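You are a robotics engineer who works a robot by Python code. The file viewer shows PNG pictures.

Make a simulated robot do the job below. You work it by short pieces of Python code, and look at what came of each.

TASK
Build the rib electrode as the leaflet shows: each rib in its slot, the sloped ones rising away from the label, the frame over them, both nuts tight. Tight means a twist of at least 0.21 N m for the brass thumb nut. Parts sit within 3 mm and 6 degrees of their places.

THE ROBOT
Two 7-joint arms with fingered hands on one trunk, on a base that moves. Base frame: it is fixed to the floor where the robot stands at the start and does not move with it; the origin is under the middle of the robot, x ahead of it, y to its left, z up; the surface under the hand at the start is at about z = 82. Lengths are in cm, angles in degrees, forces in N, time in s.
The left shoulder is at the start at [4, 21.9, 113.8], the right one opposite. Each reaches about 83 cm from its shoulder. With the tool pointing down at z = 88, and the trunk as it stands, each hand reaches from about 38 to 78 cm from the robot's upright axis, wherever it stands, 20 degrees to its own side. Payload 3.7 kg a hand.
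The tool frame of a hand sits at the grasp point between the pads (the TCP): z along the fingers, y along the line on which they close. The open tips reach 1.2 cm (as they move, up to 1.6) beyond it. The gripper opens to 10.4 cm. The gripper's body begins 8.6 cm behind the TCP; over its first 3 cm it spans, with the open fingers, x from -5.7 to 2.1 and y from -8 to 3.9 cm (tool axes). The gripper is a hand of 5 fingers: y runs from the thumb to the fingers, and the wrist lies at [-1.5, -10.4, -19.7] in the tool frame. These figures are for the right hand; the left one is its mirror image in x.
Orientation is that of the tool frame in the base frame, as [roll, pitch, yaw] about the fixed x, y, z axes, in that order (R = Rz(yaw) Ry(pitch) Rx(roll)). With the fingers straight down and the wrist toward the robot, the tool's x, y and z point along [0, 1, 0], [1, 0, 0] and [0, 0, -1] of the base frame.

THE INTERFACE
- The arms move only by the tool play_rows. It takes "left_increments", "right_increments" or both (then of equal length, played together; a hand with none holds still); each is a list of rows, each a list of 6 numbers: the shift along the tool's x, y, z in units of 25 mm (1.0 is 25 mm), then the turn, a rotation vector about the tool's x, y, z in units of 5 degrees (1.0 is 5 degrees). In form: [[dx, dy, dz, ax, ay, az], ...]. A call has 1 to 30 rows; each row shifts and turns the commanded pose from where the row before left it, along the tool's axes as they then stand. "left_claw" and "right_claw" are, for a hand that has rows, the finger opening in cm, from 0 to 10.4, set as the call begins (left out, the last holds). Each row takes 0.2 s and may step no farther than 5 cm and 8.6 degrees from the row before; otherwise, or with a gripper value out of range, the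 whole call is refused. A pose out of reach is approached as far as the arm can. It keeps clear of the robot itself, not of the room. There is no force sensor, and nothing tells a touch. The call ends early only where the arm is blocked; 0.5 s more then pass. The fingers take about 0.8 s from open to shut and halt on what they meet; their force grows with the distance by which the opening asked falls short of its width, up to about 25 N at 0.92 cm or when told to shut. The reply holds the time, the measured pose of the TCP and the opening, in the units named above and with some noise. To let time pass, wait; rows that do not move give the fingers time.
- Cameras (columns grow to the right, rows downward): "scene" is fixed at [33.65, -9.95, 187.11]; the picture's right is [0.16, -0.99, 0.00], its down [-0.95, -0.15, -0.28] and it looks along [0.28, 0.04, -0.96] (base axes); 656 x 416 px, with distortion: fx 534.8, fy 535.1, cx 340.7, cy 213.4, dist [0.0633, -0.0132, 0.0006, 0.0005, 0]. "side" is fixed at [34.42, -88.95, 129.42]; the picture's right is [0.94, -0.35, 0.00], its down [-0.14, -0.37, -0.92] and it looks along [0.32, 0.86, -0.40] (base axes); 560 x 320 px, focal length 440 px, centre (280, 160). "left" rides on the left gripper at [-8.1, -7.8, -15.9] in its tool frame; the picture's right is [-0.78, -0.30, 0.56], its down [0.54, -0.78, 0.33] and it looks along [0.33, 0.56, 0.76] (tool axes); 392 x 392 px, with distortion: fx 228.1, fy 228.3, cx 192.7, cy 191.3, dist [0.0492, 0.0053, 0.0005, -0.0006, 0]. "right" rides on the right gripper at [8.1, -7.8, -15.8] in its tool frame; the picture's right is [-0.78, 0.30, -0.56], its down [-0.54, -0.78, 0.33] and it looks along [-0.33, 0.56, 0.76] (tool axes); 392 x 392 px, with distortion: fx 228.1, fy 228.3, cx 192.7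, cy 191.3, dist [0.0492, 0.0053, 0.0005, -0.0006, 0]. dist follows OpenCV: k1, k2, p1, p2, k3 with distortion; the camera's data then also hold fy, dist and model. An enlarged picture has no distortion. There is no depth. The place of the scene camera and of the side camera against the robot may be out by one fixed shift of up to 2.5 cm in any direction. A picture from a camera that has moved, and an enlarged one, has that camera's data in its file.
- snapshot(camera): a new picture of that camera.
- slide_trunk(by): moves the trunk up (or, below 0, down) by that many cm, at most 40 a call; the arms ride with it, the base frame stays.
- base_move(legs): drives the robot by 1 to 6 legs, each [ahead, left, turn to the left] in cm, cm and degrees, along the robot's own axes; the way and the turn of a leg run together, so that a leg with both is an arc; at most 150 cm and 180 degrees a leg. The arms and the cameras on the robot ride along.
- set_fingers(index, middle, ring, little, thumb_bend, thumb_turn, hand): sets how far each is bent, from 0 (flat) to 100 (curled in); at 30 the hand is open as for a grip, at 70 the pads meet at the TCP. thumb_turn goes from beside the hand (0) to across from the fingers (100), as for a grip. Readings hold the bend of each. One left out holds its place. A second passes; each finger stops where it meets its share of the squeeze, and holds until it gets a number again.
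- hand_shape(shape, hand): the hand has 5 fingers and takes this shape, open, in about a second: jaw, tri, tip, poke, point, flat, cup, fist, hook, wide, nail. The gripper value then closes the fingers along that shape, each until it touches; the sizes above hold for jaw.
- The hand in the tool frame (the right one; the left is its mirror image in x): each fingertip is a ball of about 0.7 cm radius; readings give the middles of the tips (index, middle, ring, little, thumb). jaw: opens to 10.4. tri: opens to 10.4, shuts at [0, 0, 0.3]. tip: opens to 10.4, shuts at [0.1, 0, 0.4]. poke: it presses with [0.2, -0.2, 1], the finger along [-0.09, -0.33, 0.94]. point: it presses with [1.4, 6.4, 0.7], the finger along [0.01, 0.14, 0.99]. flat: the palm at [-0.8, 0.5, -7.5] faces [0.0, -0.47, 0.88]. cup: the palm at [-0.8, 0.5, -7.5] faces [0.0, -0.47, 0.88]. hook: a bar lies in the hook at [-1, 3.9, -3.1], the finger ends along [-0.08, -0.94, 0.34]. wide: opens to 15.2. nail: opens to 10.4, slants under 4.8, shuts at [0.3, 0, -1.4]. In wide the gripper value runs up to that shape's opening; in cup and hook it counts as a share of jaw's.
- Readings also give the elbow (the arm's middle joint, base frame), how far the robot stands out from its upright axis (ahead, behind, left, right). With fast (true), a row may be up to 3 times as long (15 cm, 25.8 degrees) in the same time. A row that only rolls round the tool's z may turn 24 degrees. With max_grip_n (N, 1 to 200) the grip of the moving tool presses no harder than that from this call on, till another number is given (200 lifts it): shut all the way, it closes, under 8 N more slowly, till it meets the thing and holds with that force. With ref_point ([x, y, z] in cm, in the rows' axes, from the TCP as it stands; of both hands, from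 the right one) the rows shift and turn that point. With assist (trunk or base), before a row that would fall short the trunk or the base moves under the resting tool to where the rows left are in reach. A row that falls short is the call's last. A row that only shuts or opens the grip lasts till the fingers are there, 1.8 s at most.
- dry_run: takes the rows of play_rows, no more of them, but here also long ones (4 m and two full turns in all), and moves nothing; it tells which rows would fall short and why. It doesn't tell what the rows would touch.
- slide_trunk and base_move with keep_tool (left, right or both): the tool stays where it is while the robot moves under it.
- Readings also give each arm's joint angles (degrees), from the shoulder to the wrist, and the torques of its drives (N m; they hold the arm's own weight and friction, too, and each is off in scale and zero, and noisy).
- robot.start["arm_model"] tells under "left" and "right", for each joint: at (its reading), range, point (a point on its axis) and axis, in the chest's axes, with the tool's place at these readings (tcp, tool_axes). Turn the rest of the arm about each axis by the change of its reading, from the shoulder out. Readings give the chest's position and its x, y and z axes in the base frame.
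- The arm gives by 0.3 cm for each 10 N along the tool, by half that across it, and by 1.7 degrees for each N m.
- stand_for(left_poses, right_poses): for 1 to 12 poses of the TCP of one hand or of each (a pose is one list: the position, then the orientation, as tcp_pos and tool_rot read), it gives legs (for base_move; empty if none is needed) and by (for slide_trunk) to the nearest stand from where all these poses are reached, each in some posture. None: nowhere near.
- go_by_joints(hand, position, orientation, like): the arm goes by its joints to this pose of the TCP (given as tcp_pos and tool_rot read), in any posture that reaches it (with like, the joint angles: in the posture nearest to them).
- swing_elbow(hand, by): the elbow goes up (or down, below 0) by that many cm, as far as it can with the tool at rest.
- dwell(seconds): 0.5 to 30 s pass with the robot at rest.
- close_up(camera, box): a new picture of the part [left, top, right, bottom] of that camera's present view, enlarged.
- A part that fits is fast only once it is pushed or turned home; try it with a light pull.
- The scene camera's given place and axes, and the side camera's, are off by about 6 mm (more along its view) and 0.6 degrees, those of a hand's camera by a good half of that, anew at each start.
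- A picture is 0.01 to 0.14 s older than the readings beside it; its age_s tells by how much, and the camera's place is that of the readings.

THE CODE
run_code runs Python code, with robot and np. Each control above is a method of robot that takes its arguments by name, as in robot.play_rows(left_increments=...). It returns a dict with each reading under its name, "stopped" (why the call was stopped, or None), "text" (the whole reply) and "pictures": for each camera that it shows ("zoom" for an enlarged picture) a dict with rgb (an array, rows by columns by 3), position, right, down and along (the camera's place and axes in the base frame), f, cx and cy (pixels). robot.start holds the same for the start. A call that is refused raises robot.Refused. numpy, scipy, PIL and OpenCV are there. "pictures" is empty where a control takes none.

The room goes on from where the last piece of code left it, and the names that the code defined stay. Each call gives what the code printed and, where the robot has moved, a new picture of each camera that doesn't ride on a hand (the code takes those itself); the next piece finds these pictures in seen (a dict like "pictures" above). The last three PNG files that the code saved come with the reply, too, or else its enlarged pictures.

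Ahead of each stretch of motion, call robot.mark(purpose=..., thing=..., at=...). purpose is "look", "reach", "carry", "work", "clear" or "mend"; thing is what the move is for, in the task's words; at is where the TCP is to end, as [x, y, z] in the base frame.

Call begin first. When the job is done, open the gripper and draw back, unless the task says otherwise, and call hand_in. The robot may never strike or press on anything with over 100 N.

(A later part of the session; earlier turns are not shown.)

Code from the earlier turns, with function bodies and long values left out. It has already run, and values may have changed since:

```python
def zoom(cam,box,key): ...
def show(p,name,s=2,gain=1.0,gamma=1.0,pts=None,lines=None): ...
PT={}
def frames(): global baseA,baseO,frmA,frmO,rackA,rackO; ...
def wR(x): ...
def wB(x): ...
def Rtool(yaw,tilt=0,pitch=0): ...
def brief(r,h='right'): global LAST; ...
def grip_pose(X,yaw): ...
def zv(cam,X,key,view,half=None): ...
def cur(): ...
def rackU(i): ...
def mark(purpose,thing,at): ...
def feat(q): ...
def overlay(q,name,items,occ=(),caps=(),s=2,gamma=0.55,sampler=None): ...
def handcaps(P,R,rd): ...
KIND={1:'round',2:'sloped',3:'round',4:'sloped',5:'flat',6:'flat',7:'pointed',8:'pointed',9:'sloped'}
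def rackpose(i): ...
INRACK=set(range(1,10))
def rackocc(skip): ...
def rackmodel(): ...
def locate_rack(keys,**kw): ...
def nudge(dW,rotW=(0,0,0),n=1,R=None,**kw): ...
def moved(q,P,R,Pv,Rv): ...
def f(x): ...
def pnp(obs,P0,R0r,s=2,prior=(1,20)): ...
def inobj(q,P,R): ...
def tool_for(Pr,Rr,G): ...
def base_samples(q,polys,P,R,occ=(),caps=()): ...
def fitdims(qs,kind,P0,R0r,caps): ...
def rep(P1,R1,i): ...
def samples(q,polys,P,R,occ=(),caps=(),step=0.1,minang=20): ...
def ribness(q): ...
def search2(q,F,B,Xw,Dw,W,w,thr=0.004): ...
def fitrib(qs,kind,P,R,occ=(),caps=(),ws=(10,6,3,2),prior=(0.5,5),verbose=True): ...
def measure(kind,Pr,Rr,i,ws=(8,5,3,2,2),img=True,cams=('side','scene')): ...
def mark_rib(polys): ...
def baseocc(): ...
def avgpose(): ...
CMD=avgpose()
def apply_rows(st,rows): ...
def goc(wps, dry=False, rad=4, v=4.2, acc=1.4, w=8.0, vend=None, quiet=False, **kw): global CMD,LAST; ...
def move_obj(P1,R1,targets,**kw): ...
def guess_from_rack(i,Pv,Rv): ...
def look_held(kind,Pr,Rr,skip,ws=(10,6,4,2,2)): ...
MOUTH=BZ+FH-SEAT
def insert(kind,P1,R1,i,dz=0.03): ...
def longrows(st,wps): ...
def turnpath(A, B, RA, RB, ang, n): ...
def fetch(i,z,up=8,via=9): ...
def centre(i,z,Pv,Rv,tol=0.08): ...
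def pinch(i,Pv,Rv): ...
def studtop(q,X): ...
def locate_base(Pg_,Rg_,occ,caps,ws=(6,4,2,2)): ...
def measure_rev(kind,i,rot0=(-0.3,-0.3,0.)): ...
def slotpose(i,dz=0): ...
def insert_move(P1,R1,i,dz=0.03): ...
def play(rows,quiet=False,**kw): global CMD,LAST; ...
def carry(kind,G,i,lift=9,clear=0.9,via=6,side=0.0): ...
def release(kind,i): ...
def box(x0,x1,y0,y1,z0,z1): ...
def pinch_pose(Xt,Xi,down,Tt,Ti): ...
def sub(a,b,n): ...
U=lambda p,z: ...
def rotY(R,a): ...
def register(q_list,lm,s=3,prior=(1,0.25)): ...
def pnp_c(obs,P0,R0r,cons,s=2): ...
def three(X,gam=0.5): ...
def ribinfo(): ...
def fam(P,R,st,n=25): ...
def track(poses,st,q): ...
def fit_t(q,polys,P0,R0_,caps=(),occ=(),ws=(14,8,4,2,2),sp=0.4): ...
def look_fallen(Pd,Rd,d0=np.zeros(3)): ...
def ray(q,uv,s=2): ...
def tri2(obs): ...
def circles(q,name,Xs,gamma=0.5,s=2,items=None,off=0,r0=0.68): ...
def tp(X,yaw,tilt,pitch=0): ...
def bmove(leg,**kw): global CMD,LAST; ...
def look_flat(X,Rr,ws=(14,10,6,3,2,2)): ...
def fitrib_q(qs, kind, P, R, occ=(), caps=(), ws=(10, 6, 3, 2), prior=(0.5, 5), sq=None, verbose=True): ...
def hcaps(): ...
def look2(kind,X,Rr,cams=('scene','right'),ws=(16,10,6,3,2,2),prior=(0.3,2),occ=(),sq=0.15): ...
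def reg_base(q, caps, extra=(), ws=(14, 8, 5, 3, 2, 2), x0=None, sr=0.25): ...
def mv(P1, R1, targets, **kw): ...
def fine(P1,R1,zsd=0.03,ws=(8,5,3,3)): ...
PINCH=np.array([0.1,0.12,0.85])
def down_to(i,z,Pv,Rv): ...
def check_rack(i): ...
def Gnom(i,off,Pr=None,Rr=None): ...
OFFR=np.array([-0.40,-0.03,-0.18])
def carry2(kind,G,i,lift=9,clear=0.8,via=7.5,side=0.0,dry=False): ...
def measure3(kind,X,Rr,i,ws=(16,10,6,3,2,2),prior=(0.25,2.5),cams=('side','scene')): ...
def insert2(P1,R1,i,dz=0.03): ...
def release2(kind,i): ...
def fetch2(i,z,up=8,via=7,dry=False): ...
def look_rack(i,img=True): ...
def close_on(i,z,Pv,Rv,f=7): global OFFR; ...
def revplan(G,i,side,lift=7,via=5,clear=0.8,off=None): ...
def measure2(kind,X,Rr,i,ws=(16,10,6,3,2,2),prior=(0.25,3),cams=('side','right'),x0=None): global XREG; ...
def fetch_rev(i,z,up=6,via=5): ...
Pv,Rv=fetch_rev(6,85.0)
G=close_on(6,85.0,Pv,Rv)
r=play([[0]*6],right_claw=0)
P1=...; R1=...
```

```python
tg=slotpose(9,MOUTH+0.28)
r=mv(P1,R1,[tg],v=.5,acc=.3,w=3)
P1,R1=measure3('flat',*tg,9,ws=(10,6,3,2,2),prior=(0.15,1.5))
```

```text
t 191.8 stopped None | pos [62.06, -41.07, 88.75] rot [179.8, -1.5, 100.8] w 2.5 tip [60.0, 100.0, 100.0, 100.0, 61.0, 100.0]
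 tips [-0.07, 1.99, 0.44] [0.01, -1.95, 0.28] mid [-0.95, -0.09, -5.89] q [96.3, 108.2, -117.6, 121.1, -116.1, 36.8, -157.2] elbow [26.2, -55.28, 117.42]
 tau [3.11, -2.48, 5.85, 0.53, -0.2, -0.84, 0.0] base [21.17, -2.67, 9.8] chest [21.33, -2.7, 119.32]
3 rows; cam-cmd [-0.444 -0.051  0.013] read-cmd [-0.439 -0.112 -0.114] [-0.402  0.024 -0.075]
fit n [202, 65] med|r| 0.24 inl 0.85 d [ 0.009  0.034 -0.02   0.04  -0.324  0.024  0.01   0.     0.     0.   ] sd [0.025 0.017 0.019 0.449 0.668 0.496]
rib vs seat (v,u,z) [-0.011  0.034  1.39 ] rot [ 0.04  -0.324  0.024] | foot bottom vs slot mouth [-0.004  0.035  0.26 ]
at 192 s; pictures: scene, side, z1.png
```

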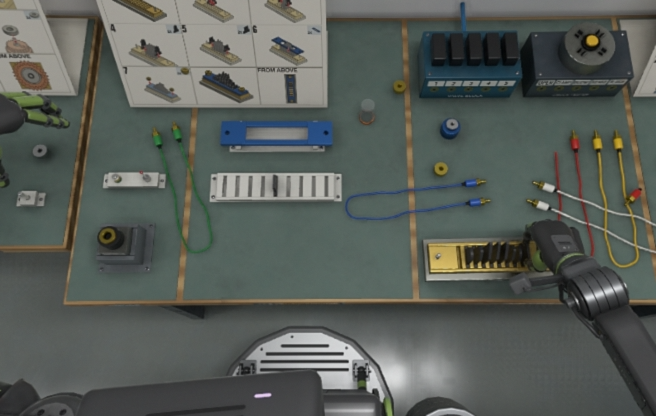

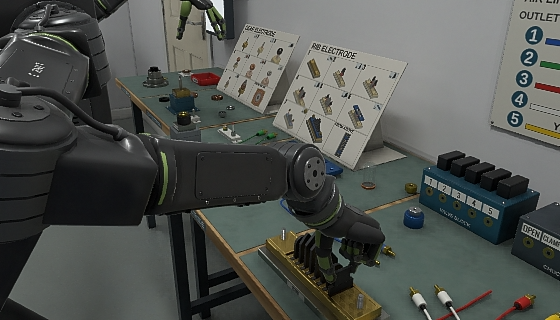

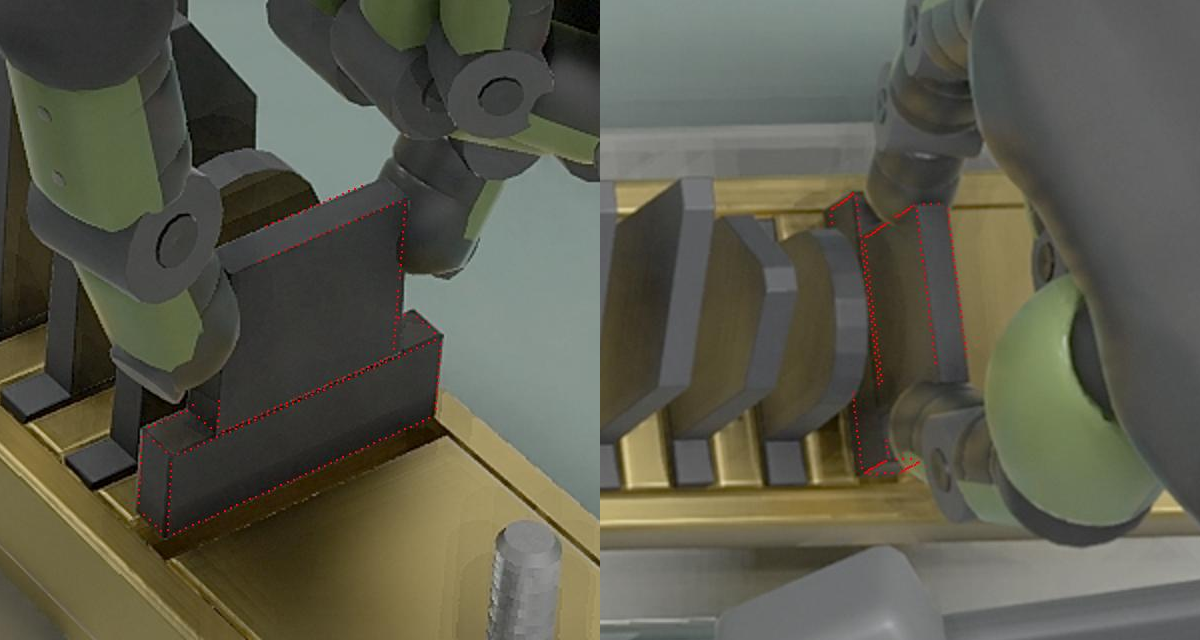

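```python
tg=insert2(P1,R1,9)
P1,R1=measure3('flat',*tg,9,ws=(10,6,3,2,2),prior=(0.15,1.5))
```

```text
t 193.5 stopped None | pos [62.16, -41.17, 87.44] rot [-179.8, -1.4, 100.8] w 2.51 tip [60.0, 100.0, 100.0, 100.0, 61.0, 100.0]
 tips [-0.07, 1.99, 0.44] [0.01, -1.95, 0.28] mid [-0.95, -0.09, -5.89] q [94.1, 106.4, -119.0, 119.8, -118.7, 33.9, -154.6] elbow [27.17, -55.4, 118.17]
 tau [2.39, -1.08, 6.14, 1.03, -0.04, -0.69, -0.05] base [21.17, -2.67, 9.8] chest [21.38, -2.57, 119.67]
fit n [132, 30] med|r| 0.26 inl 0.72 d [ 0.05   0.008  0.023 -1.507 -0.085 -0.238  0.005  0.     0.     0.   ] sd [0.037 0.032 0.028 0.87  0.791 0.715]
rib vs seat (v,u,z) [0.03  0.008 0.053] rot [-1.507 -0.085 -0.238] | foot bottom vs slot mouth [ 0.032 -0.025 -1.077]
at 193 s; pictures: scene, side, z1.png
```

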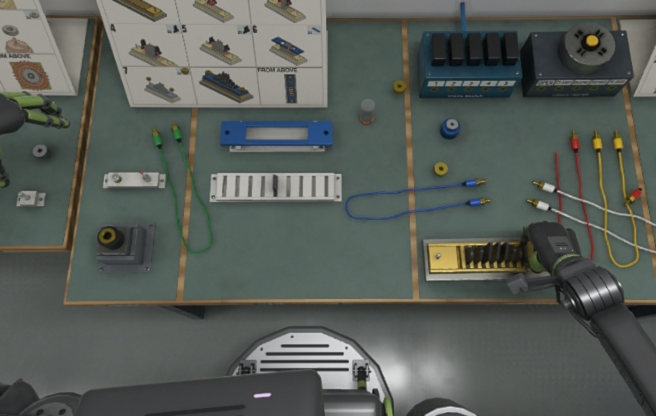

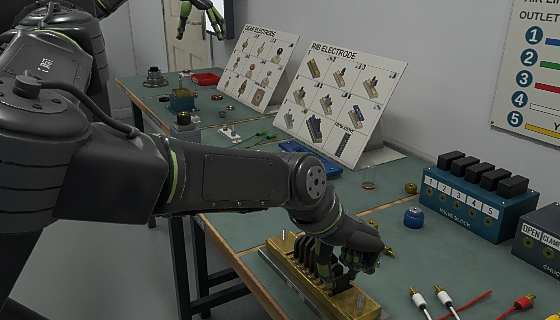

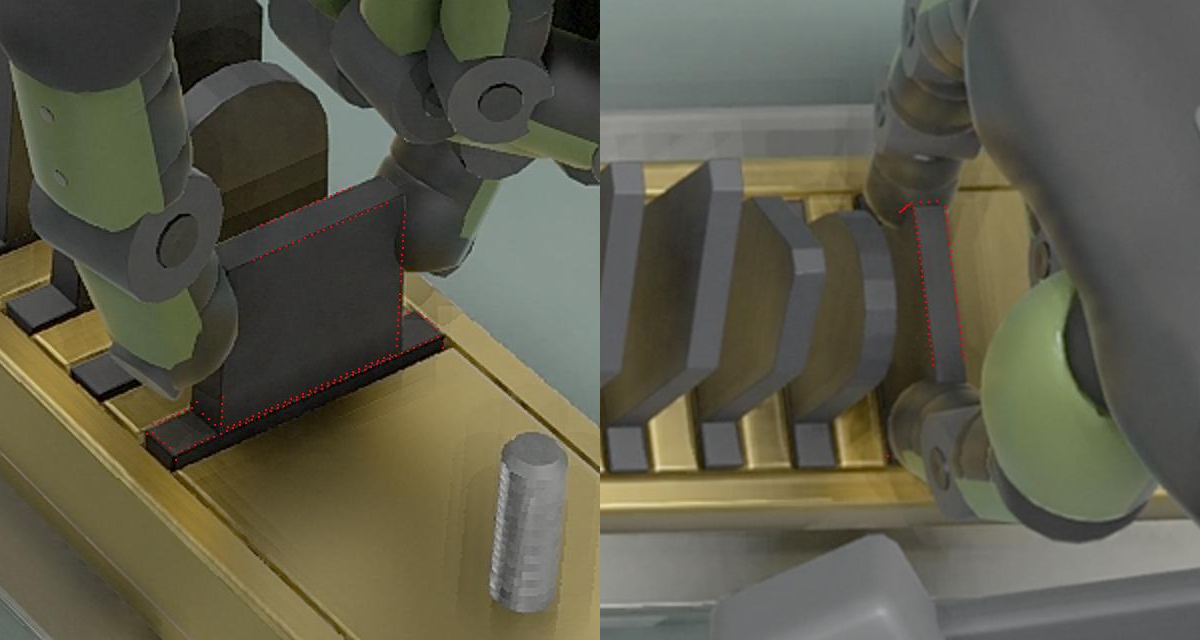

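```python
release2('flat',9)
Pv,Rv=fetch2(5,85.0,up=8.7)
```

```text
t 199.8 stopped None | pos [68.44, 8.59, 85.81] rot [-179.8, 0.2, 99.7] w 4.24 tip [53.0, 93.0, 95.0, 96.0, 54.0, 100.0]
 tips [0.01, 2.75, 0.41] [-0.13, -2.96, 0.27] mid [-0.94, -0.37, -4.65] q [80.4, 11.9, -105.4, 96.9, -140.1, 76.4, -81.9] elbow [60.02, -22.8, 113.9]
 tau [14.88, -1.03, 6.3, 0.49, -0.66, 0.04, -0.02] base [21.17, -2.67, 9.8] chest [21.45, -2.3, 119.78]
20 rows; cam-cmd [-0.388  0.07  -0.201] read-cmd [-0.312 -0.202 -0.207] [-0.231  0.163 -0.14 ]
fit n [165, 152] med|r| 0.37 inl 0.92 d [-0.018  0.153 -0.02  -0.002 -0.002  0.001 -0.015 -0.     0.    -0.   ] sd [0.042 0.043 0.09  0.099 0.1   0.099]
vis-cmd [-0.36  -0.187 -0.146] cam-cmd [-0.388  0.07  -0.201] [-0.366  0.046 -0.117] pinch in rack [ 0.016 -0.158 85.02 ]
z2.png [726. 319.] 46
z2.png [386. 391.] 48
ball [ 2.676 -0.224  1.515]
ball [-3.034 -0.351  1.666]
at 200 s; pictures: scene, side, z1.png, z2.png
```

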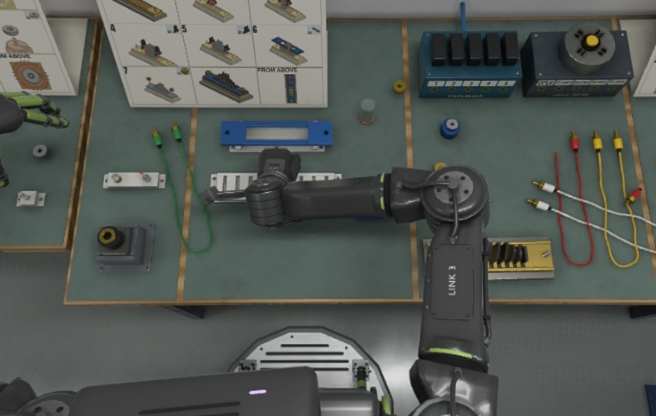

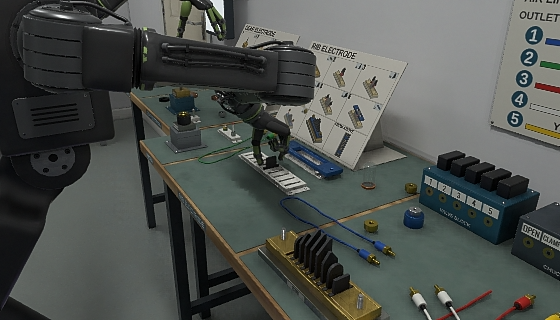

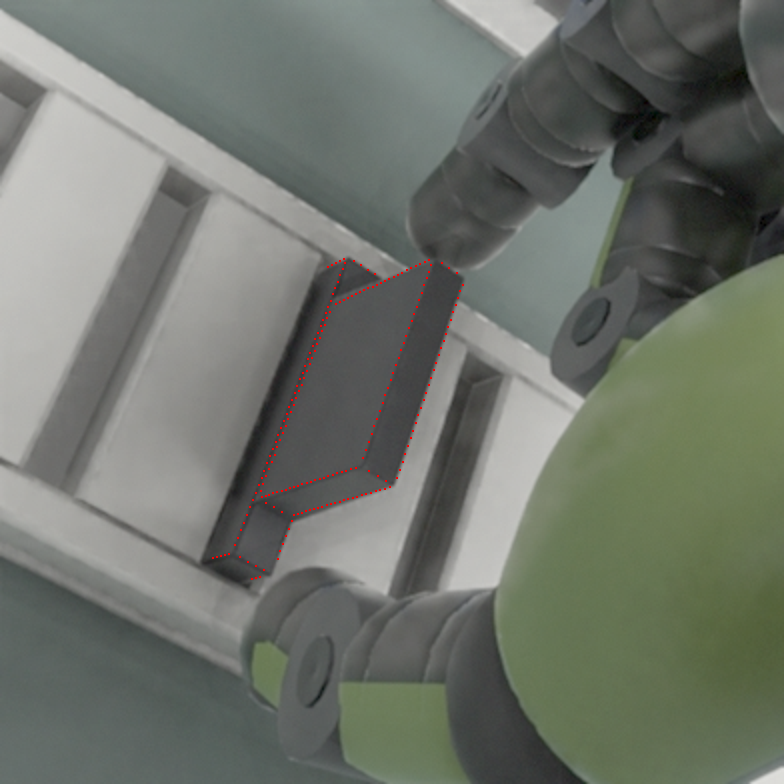

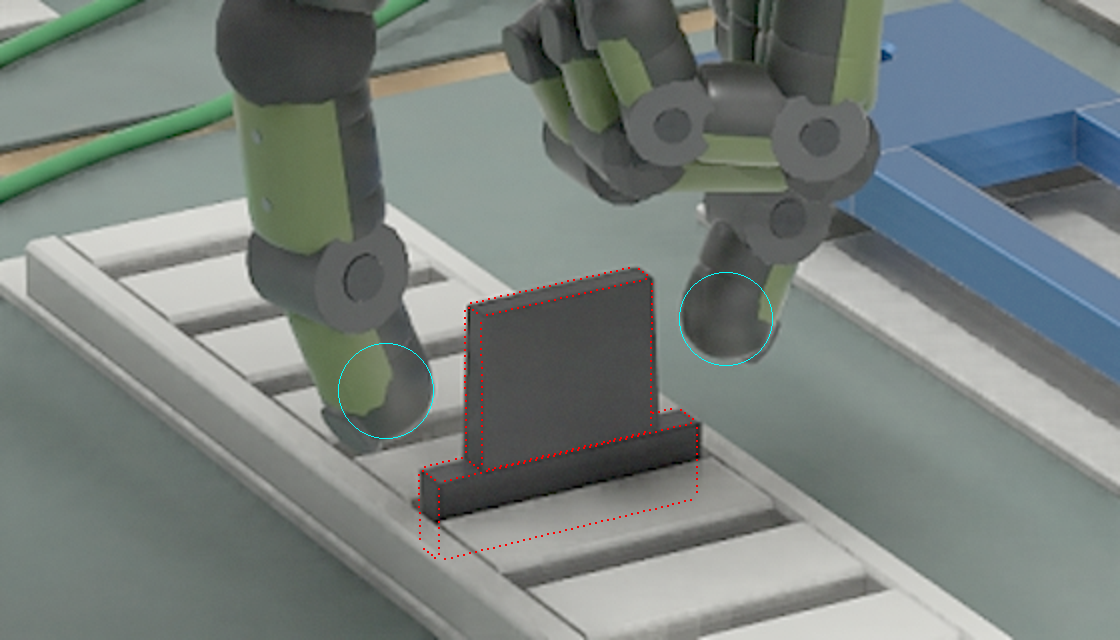

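```python
P_=PINCH.copy(); PINCH=np.array([0.02,0.12,0.85])
G=close_on(5,85.0,Pv,Rv); PINCH=P_
OFFV=np.array([-0.82,0.04,0.12])
Gr,tg,wps=revplan(G,1,0.3,off=OFFV,lift=6.5,via=4)
print(robot.dry_run(right_increments=longrows(CMD,wps))['text'])
```

```text
t 202.0 stopped None | pos [68.58, 8.87, 85.65] rot [-179.8, 0.2, 99.7] w 2.63 tip [60.0, 97.0, 99.0, 100.0, 60.0, 100.0]
 tips [0.17, 1.87, 0.4] [-0.05, -2.07, 0.28] mid [-0.86, -0.33, -5.29] q [80.3, 11.2, -105.4, 96.2, -140.0, 76.4, -82.0] elbow [60.42, -22.53, 114.05]
 tau [14.41, -1.4, 6.18, 0.59, -0.65, 0.03, -0.03] base [21.17, -2.67, 9.8] chest [21.46, -2.29, 119.78]
fit n [121, 159] med|r| 0.36 inl 0.94 d [-0.014  0.066  0.035 -0.116  0.071  0.114 -0.023 -0.006 -0.088  0.033] sd [0.042 0.056 0.028 0.654 0.666 0.657]
rib vs rack [-0.014  0.066  0.035] [-0.116  0.071  0.114] vis-cmd [-0.354 -0.098 -0.179]
in hand [-0.026  0.024  2.283] balls in rib [array([1.875, 0.219, 1.466]), array([-2.066,  0.007,  1.581])]
every row is in reach
right fingertips at the last pose, as now bent (base frame): [[58.2, -29.6, 88.7], [60.2, -28.2, 94.4], [60.3, -26.5, 95.2], [60.2, -25.4, 95.8], [62.0, -28.8, 88.8]]
at 202 s; pictures: scene, side, z1.png, z2.png
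```

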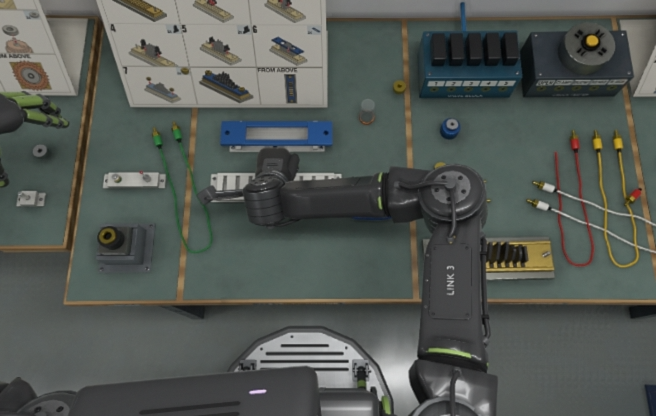

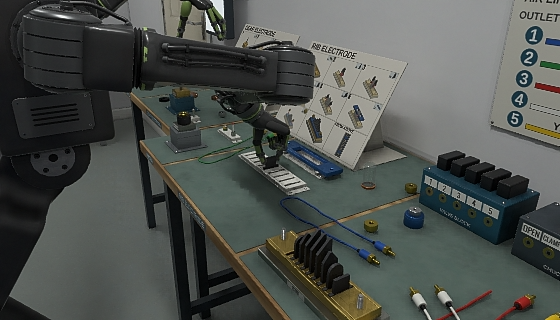

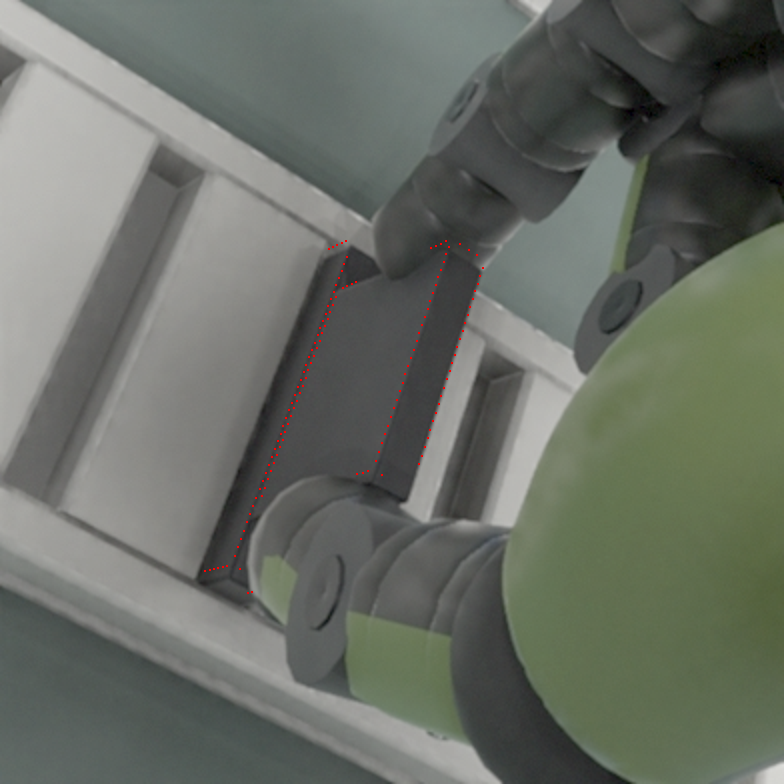

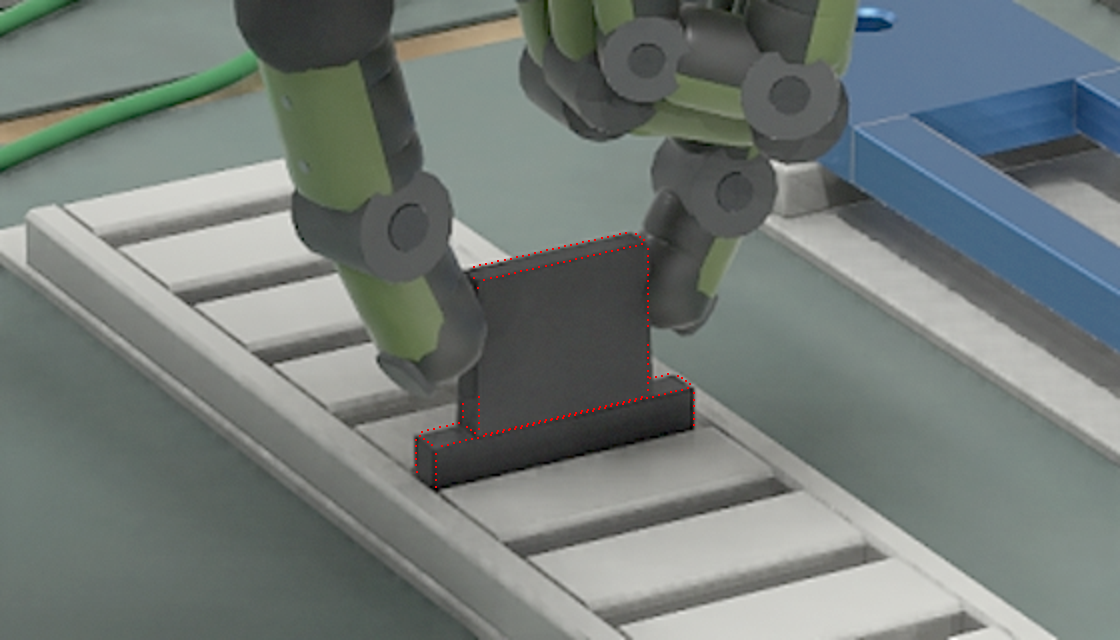

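```python
INRACK.discard(5)
mark('carry','flat rib',tool_for(*slotpose(1),Gr)[0])
r=goc(wps,rad=2.2,acc=1.0,w=8.3,vend=0.7)
P1,R1=measure2('flat',*tg,1,x0=XREG)
```

```text
t 208.2 stopped None | pos [59.89, -29.23, 89.22] rot [179.7, -0.6, -79.0] w 2.34 tip [60.0, 100.0, 100.0, 100.0, 61.0, 100.0]
 tips [0.05, 1.84, 0.31] [-0.05, -2.07, 0.28] mid [-0.81, -0.2, -5.94] q [99.4, 55.9, -123.2, 99.9, -65.9, 93.9, 36.6] elbow [52.15, -45.33, 121.86]
 tau [11.96, -1.8, 5.02, -0.48, 0.34, 0.44, 0.01] base [21.17, -2.67, 9.8] chest [21.42, -2.55, 119.6]
29 rows; cam-cmd [-0.367 -0.115  0.153] read-cmd [-0.47  -0.149  0.047] [-0.519  0.133 -0.011]
reg [ 0.397  0.058 -0.085  0.049 -0.1   -0.036] med 0.54 sd [0.035 0.014 0.064 0.173 0.213 0.192]
fit n [96, 73] med|r| 0.41 inl 0.86 d [ 0.102 -0.194 -0.032 -1.299  0.267  0.696 -0.03   0.007 -0.008 -0.007] sd [0.034 0.043 0.038 0.965 1.203 1.272]
rib vs seat (v,u,z) [0.082 0.106 1.898] rot [-1.299  0.267  0.696] | foot bottom vs slot mouth [0.076 0.077 0.768]
at 208 s; pictures: scene, side, z1.png, z2.png
```

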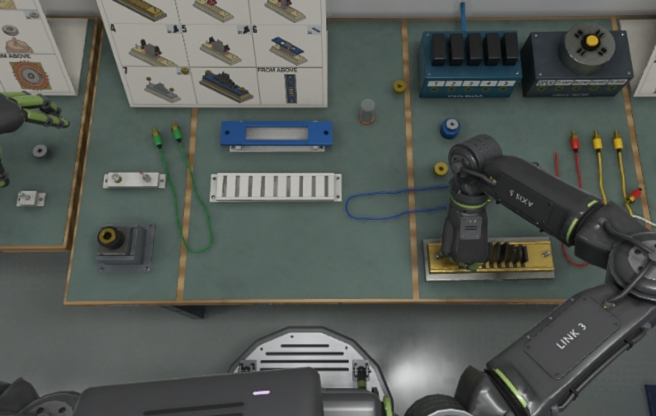

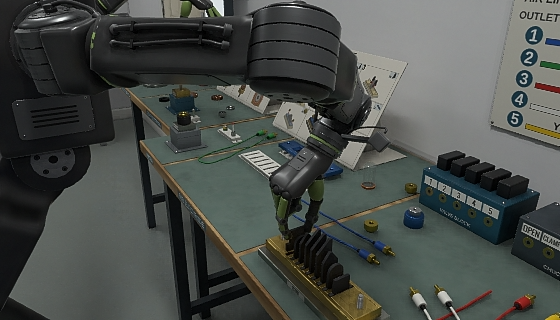

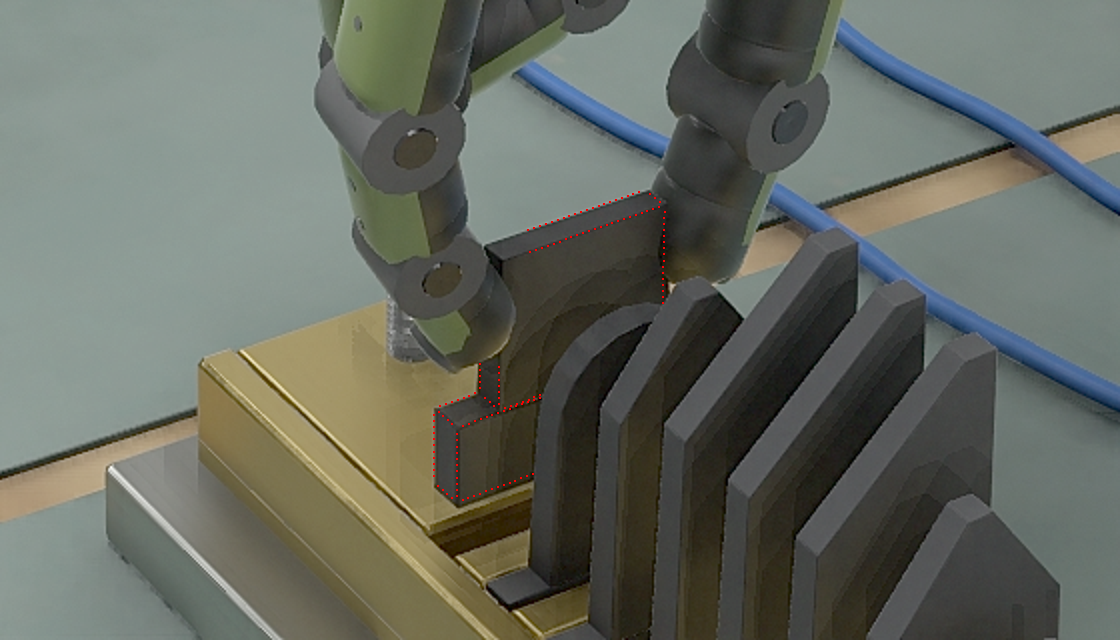

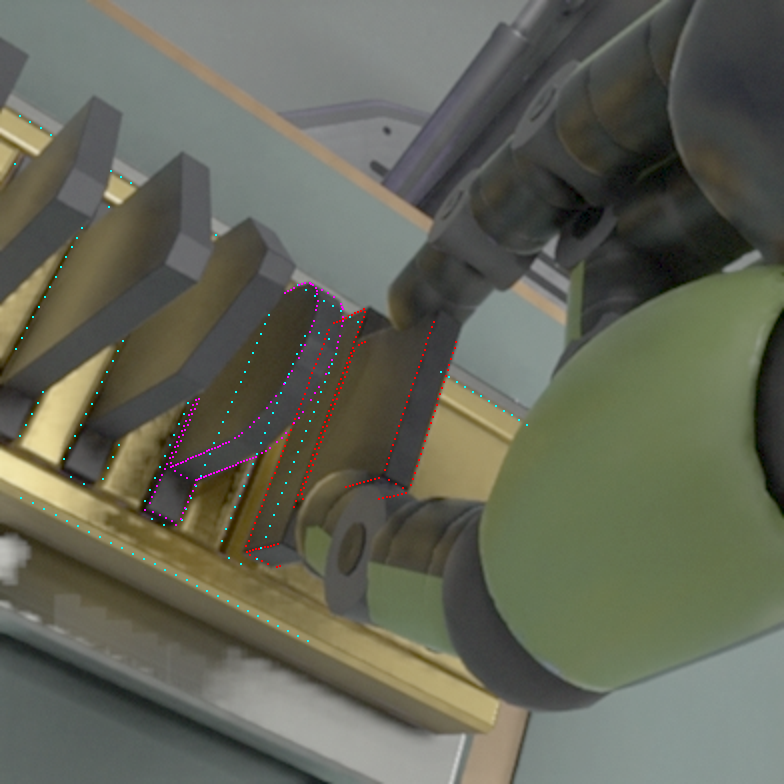

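```python
tg=slotpose(1,MOUTH+0.28)
r=mv(P1,R1,[tg],v=.5,acc=.3,w=3)
P1,R1=measure2('flat',*tg,1,ws=(10,6,3,2,2),prior=(0.15,1.5),x0=XREG)
```

```text
t 209.4 stopped None | pos [60.03, -29.33, 88.5] rot [179.7, 0.7, -79.8] w 2.34 tip [60.0, 100.0, 100.0, 100.0, 61.0, 100.0]
 tips [0.05, 1.84, 0.31] [-0.05, -2.07, 0.28] mid [-0.81, -0.2, -5.94] q [98.5, 56.4, -123.0, 99.1, -65.5, 93.0, 35.5] elbow [51.8, -45.33, 121.25]
 tau [10.98, -2.51, 5.06, -0.94, 0.38, 0.47, 0.0] base [21.17, -2.67, 9.8] chest [21.41, -2.55, 119.6]
2 rows; cam-cmd [-0.431 -0.038 -0.043] read-cmd [-0.253 -0.076 -0.19 ] [-0.564  0.392 -0.107]
reg [ 0.289  0.026 -0.16   0.028 -0.128 -0.022] med 0.47 sd [0.031 0.014 0.057 0.169 0.208 0.179]
fit n [80, 65] med|r| 0.45 inl 0.83 d [ 0.051  0.044 -0.023 -0.047  0.081 -0.078 -0.014  0.007 -0.004 -0.005] sd [0.034 0.042 0.039 0.797 0.905 1.039]
rib vs seat (v,u,z) [0.031 0.044 1.387] rot [-0.047  0.081 -0.078] | foot bottom vs slot mouth [0.029 0.043 0.257]
at 209 s; pictures: scene, side, z1.png, z2.png
```

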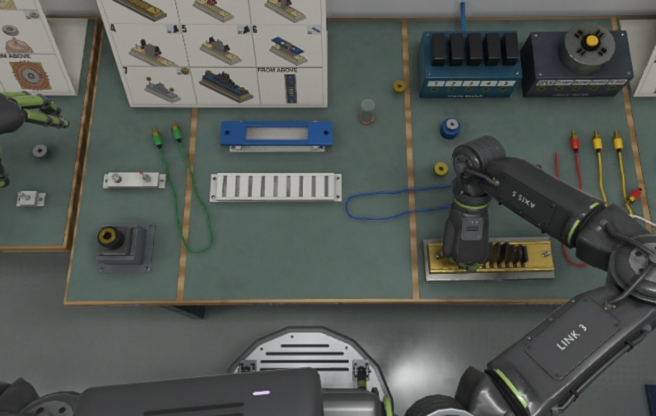

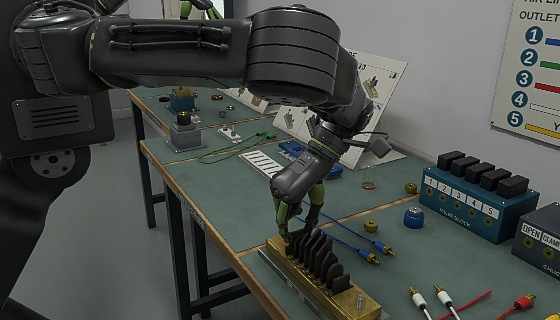

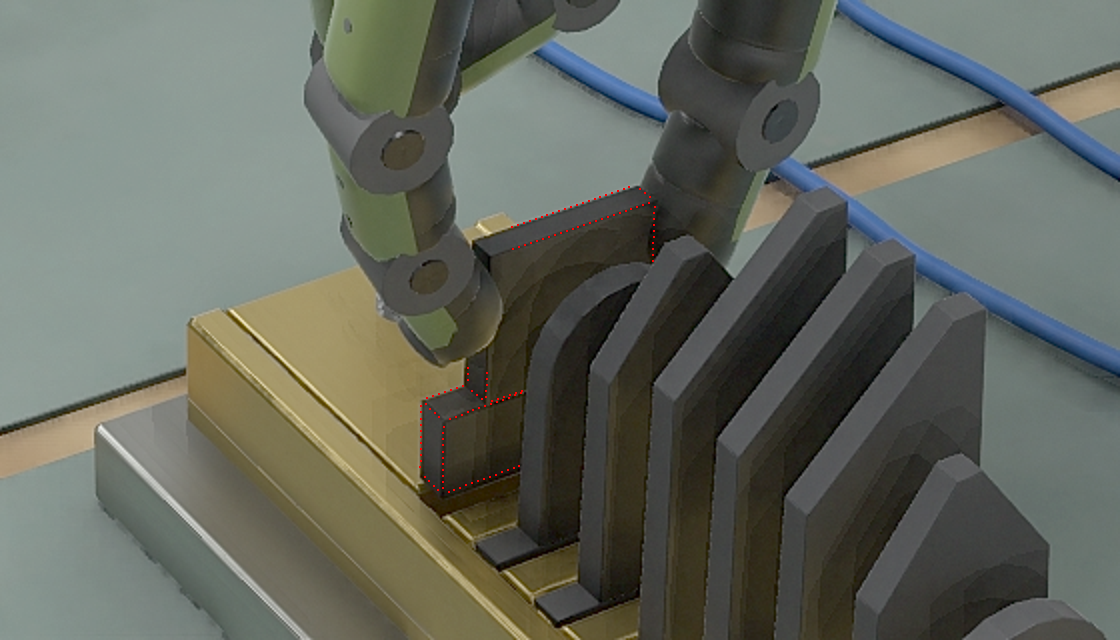

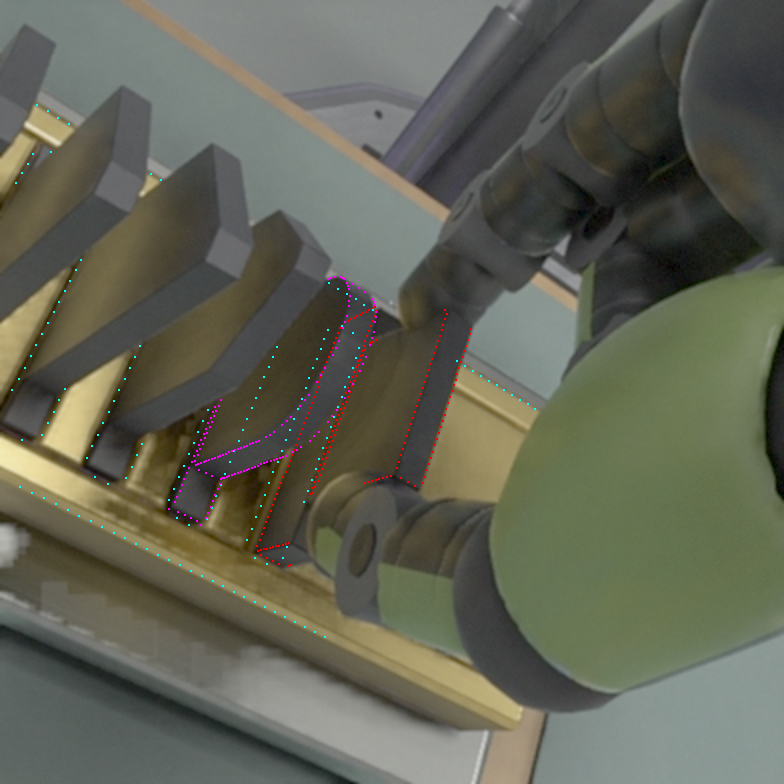

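```python
tg=insert2(P1,R1,1)
P1,R1=measure2('flat',*tg,1,ws=(10,6,3,2,2),prior=(0.15,1.5),x0=XREG)
q=zv('scene',[np.r_[frmO[:2],84]],'f_c','',70); show(q,'z2.png',gamma=0.7)
q=zoom('scene',[195,0,331,86+0],'leaf'); show(q,'z3.png',gamma=0.8)
```

```text
t 211.1 stopped None | pos [59.93, -29.41, 87.38] rot [-179.9, 0.5, -79.8] w 2.36 tip [60.0, 100.0, 100.0, 100.0, 61.0, 100.0]
 tips [0.05, 1.84, 0.31] [-0.05, -2.07, 0.28] mid [-0.81, -0.2, -5.94] q [96.9, 56.3, -123.3, 98.8, -66.7, 91.2, 35.2] elbow [52.01, -45.38, 121.0]
 tau [11.41, -1.94, 5.09, -0.21, 0.43, 0.45, 0.02] base [21.17, -2.67, 9.8] chest [21.41, -2.55, 119.6]
reg [ 0.34   0.051 -0.159  0.059 -0.154  0.036] med 0.44 sd [0.028 0.013 0.047 0.154 0.198 0.165]
fit n [35, 30] med|r| 0.29 inl 0.92 d [-0.036 -0.028 -0.001 -0.095  0.129 -0.111  0.     0.003 -0.005 -0.003] sd [0.065 0.068 0.06  1.105 1.203 1.119]
rib vs seat (v,u,z) [-0.056 -0.028  0.029] rot [-0.095  0.129 -0.111] | foot bottom vs slot mouth [-0.059 -0.03  -1.101]
at 211 s; pictures: scene, side, z1.png, z2.png, z3.png
```

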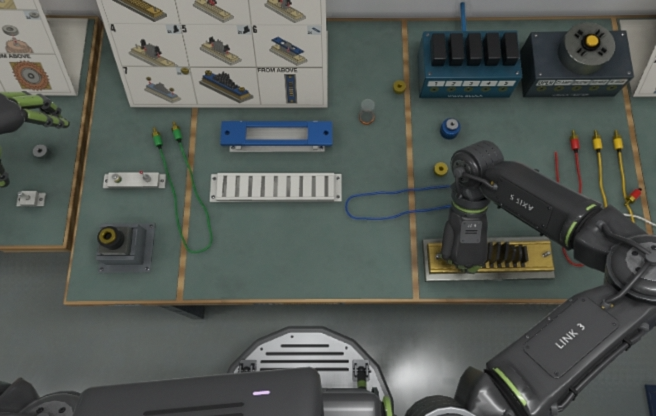

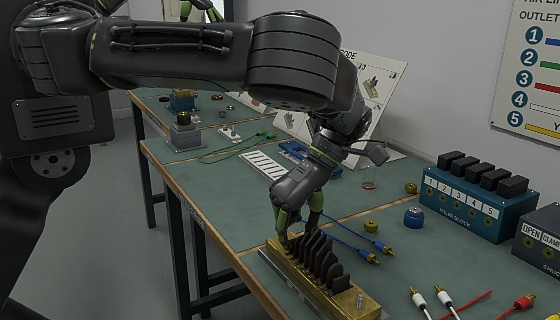

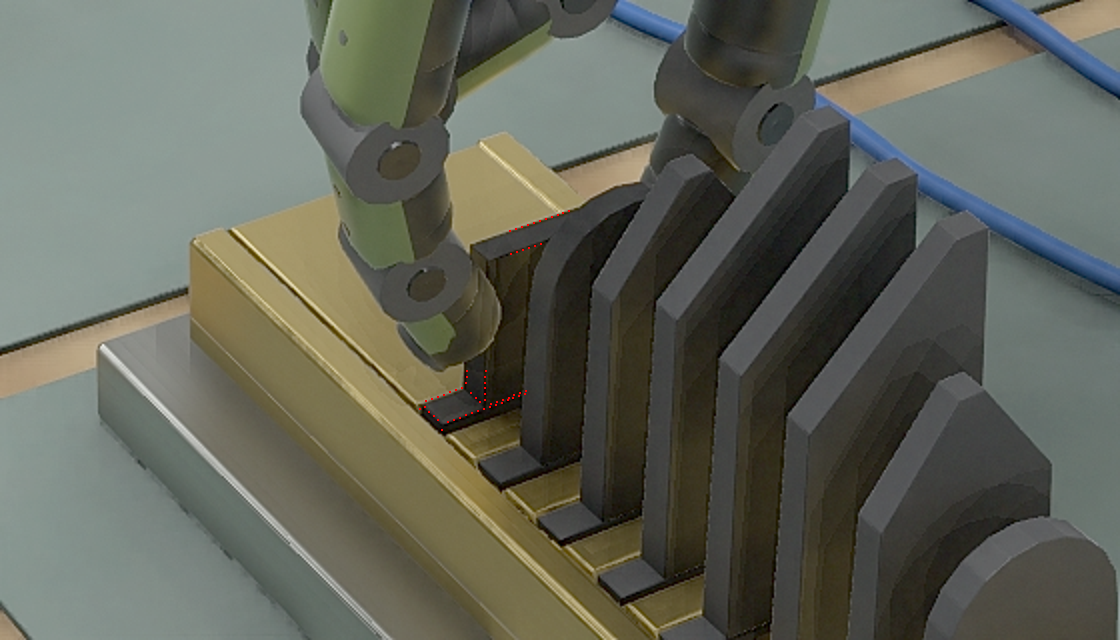

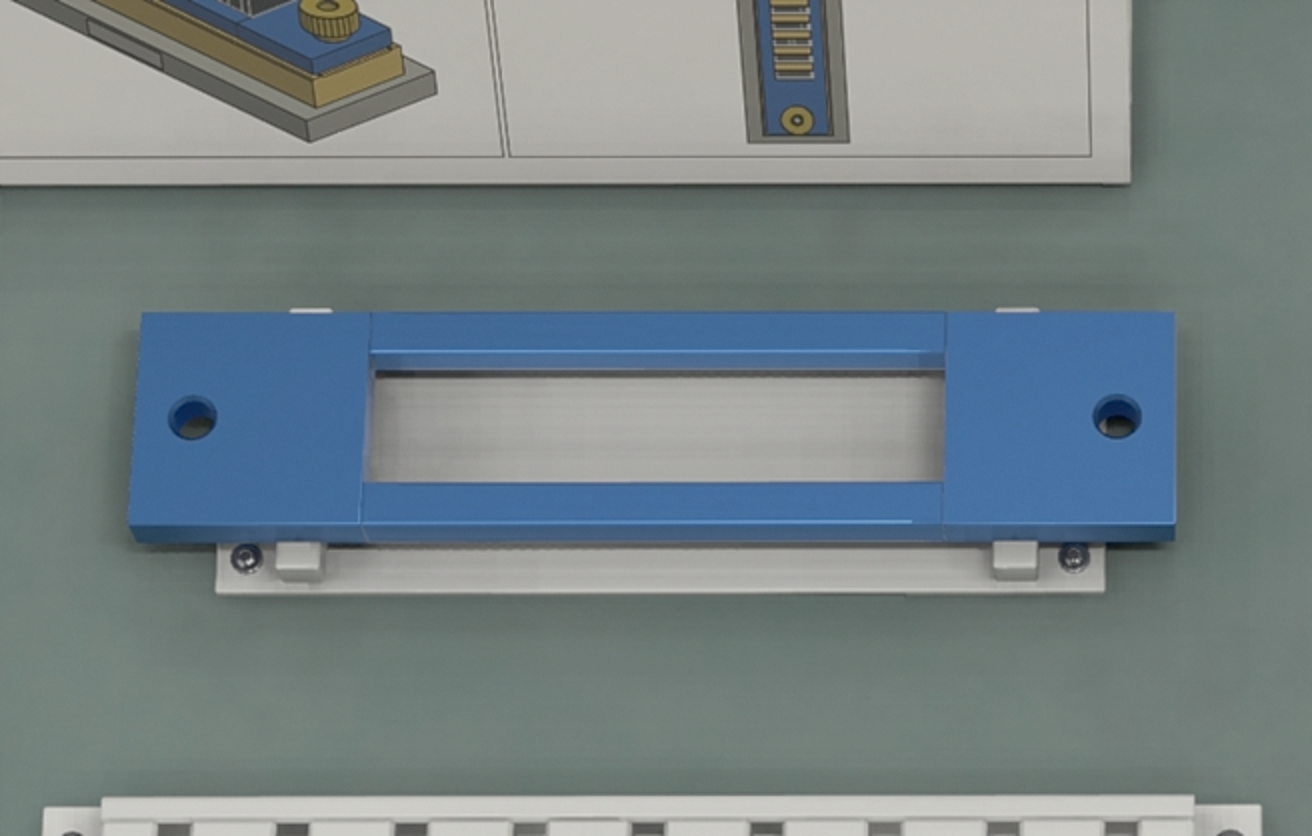

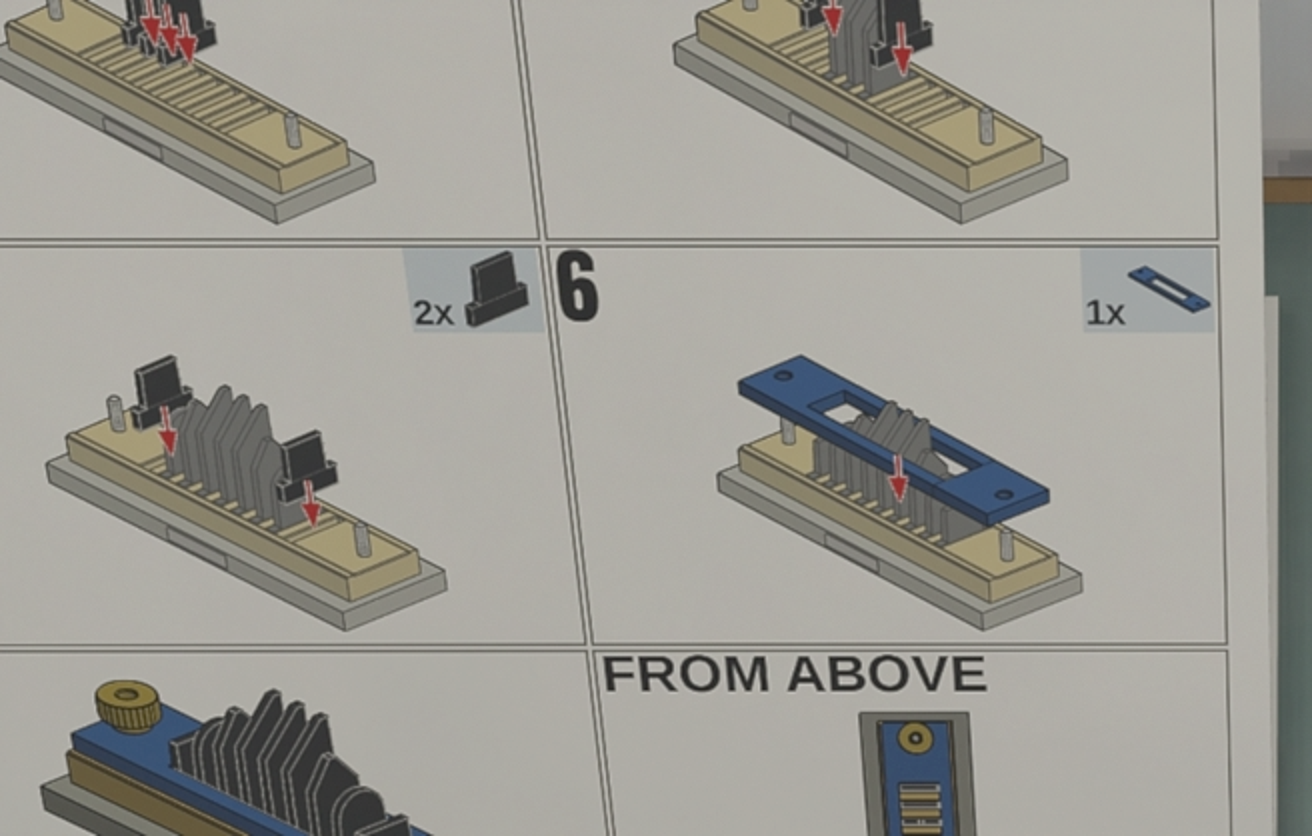

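```python
print({k:np.round(PT[k],2) for k in PT if k[0] in 'fhs' }, frmO)
OFFR=np.array([-0.36,-0.08,-0.17])
Fc=np.r_[frmO[:2],83.55]; JP=np.array([-0.5,0.0,0.72]); Rg=Rtool(rackA,3); Pg=Fc-Rg@JP
release2('flat',1)
A=(CMD[0]+[0,0.2,6],CMD[1]); H=(Pg-OFFR+[0,0,6.5],Rg); wps=[A]+turnpath(A[0],H[0],A[1],Rg,179,6)
t=robot.dry_run(right_increments=longrows(CMD,wps+[(Pg-OFFR,Rg)]))['text']; print(t[:60])
if 'every row' in t:
    mark('reach','frame',Pg)
    r=goc(wps,rad=2.2,w=8.3)
    r=robot.hand_shape(shape='jaw',hand='right'); brief(r); print(r['right_fingertips'])
    q=zv('side',[Fc+[0,0,2]],'f_s','',60); show(q,'z1.png',gamma=0.7)
    q=zv('right',[Fc],'f_r','gx',130); show(q,'z2.png',gamma=0.7)
    q=zv('side',[wB([0,0,87])],'b_all','',75); show(q,'z3.png',gamma=0.7)
```

```text
{'fBL': array([80.36, 22.65, 83.93]), 'fBR': array([84.26, -0.12, 83.94]), 'fFL': array([75.26, 21.77, 83.95]), 'fFR': array([79.2 , -1.01, 83.95]), 'hL': array([77.99, 20.96, 84.  ]), 'hR': array([81.51,  0.69, 84.01]), 'sBL': array([68.23, 21.8 , 82.28]), 'sBR': array([72.6 , -3.38, 82.27]), 'sFL': array([64.3 , 21.12, 82.27]), 'sFR': array([68.67, -4.05, 82.29]), 'speck': array([ 92.42, -17.59,  81.82]), 'studL': array([ 58.76, -25.12,  87.2 ]), 'studR': array([ 62.72, -45.26,  87.2 ])} [79.751 10.825  0.   ]
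every row is in reach
right fingertips at the last pose, as 
t 218.4 stopped None | pos [79.97, 11.21, 90.65] rot [-179.6, -2.7, 99.8] w 4.21 tip [53.0, 93.0, 95.0, 96.0, 54.0, 100.0]
 tips [0.02, 2.82, 0.35] [0.03, -2.93, 0.26] mid [-0.83, -0.29, -4.71] q [95.3, 3.9, -117.0, 71.4, -115.5, 53.5, -95.0] elbow [60.49, -18.33, 121.47]
 tau [17.22, -0.89, 5.34, -2.57, -0.52, -0.14, -0.03] base [21.17, -2.67, 9.8] chest [21.53, -2.33, 119.57]
26 rows; cam-cmd [-0.206  0.111 -0.207] read-cmd [-0.063 -0.149 -0.315] [-0.364  0.342 -0.02 ]
t 219.3 stopped None | pos [79.98, 11.22, 90.65] rot [-179.6, -2.7, 99.7] w 9.26 jaw [32.0, 35.0, 36.0, 42.0, 34.0, 98.0]
 tips [0.6, 5.79, 0.26] [-0.01, -5.91, 0.11] mid [-1.12, 5.17, 0.46] q [95.3, 3.9, -117.0, 71.4, -115.5, 53.5, -95.0] elbow [60.49, -18.33, 121.47]
 tau [17.02, -0.34, 5.35, -2.23, -0.67, -0.21, -0.01] base [21.17, -2.67, 9.8] chest [21.54, -2.33, 119.57]
[[0.6, 5.79, 0.26], [-1.12, 5.17, 0.46], [-2.7, 5.17, 0.18], [-4.37, 4.6, -1.37], [-0.01, -5.91, 0.11]]
at 220 s; pictures: scene, side, z1.png, z2.png, z3.png
```

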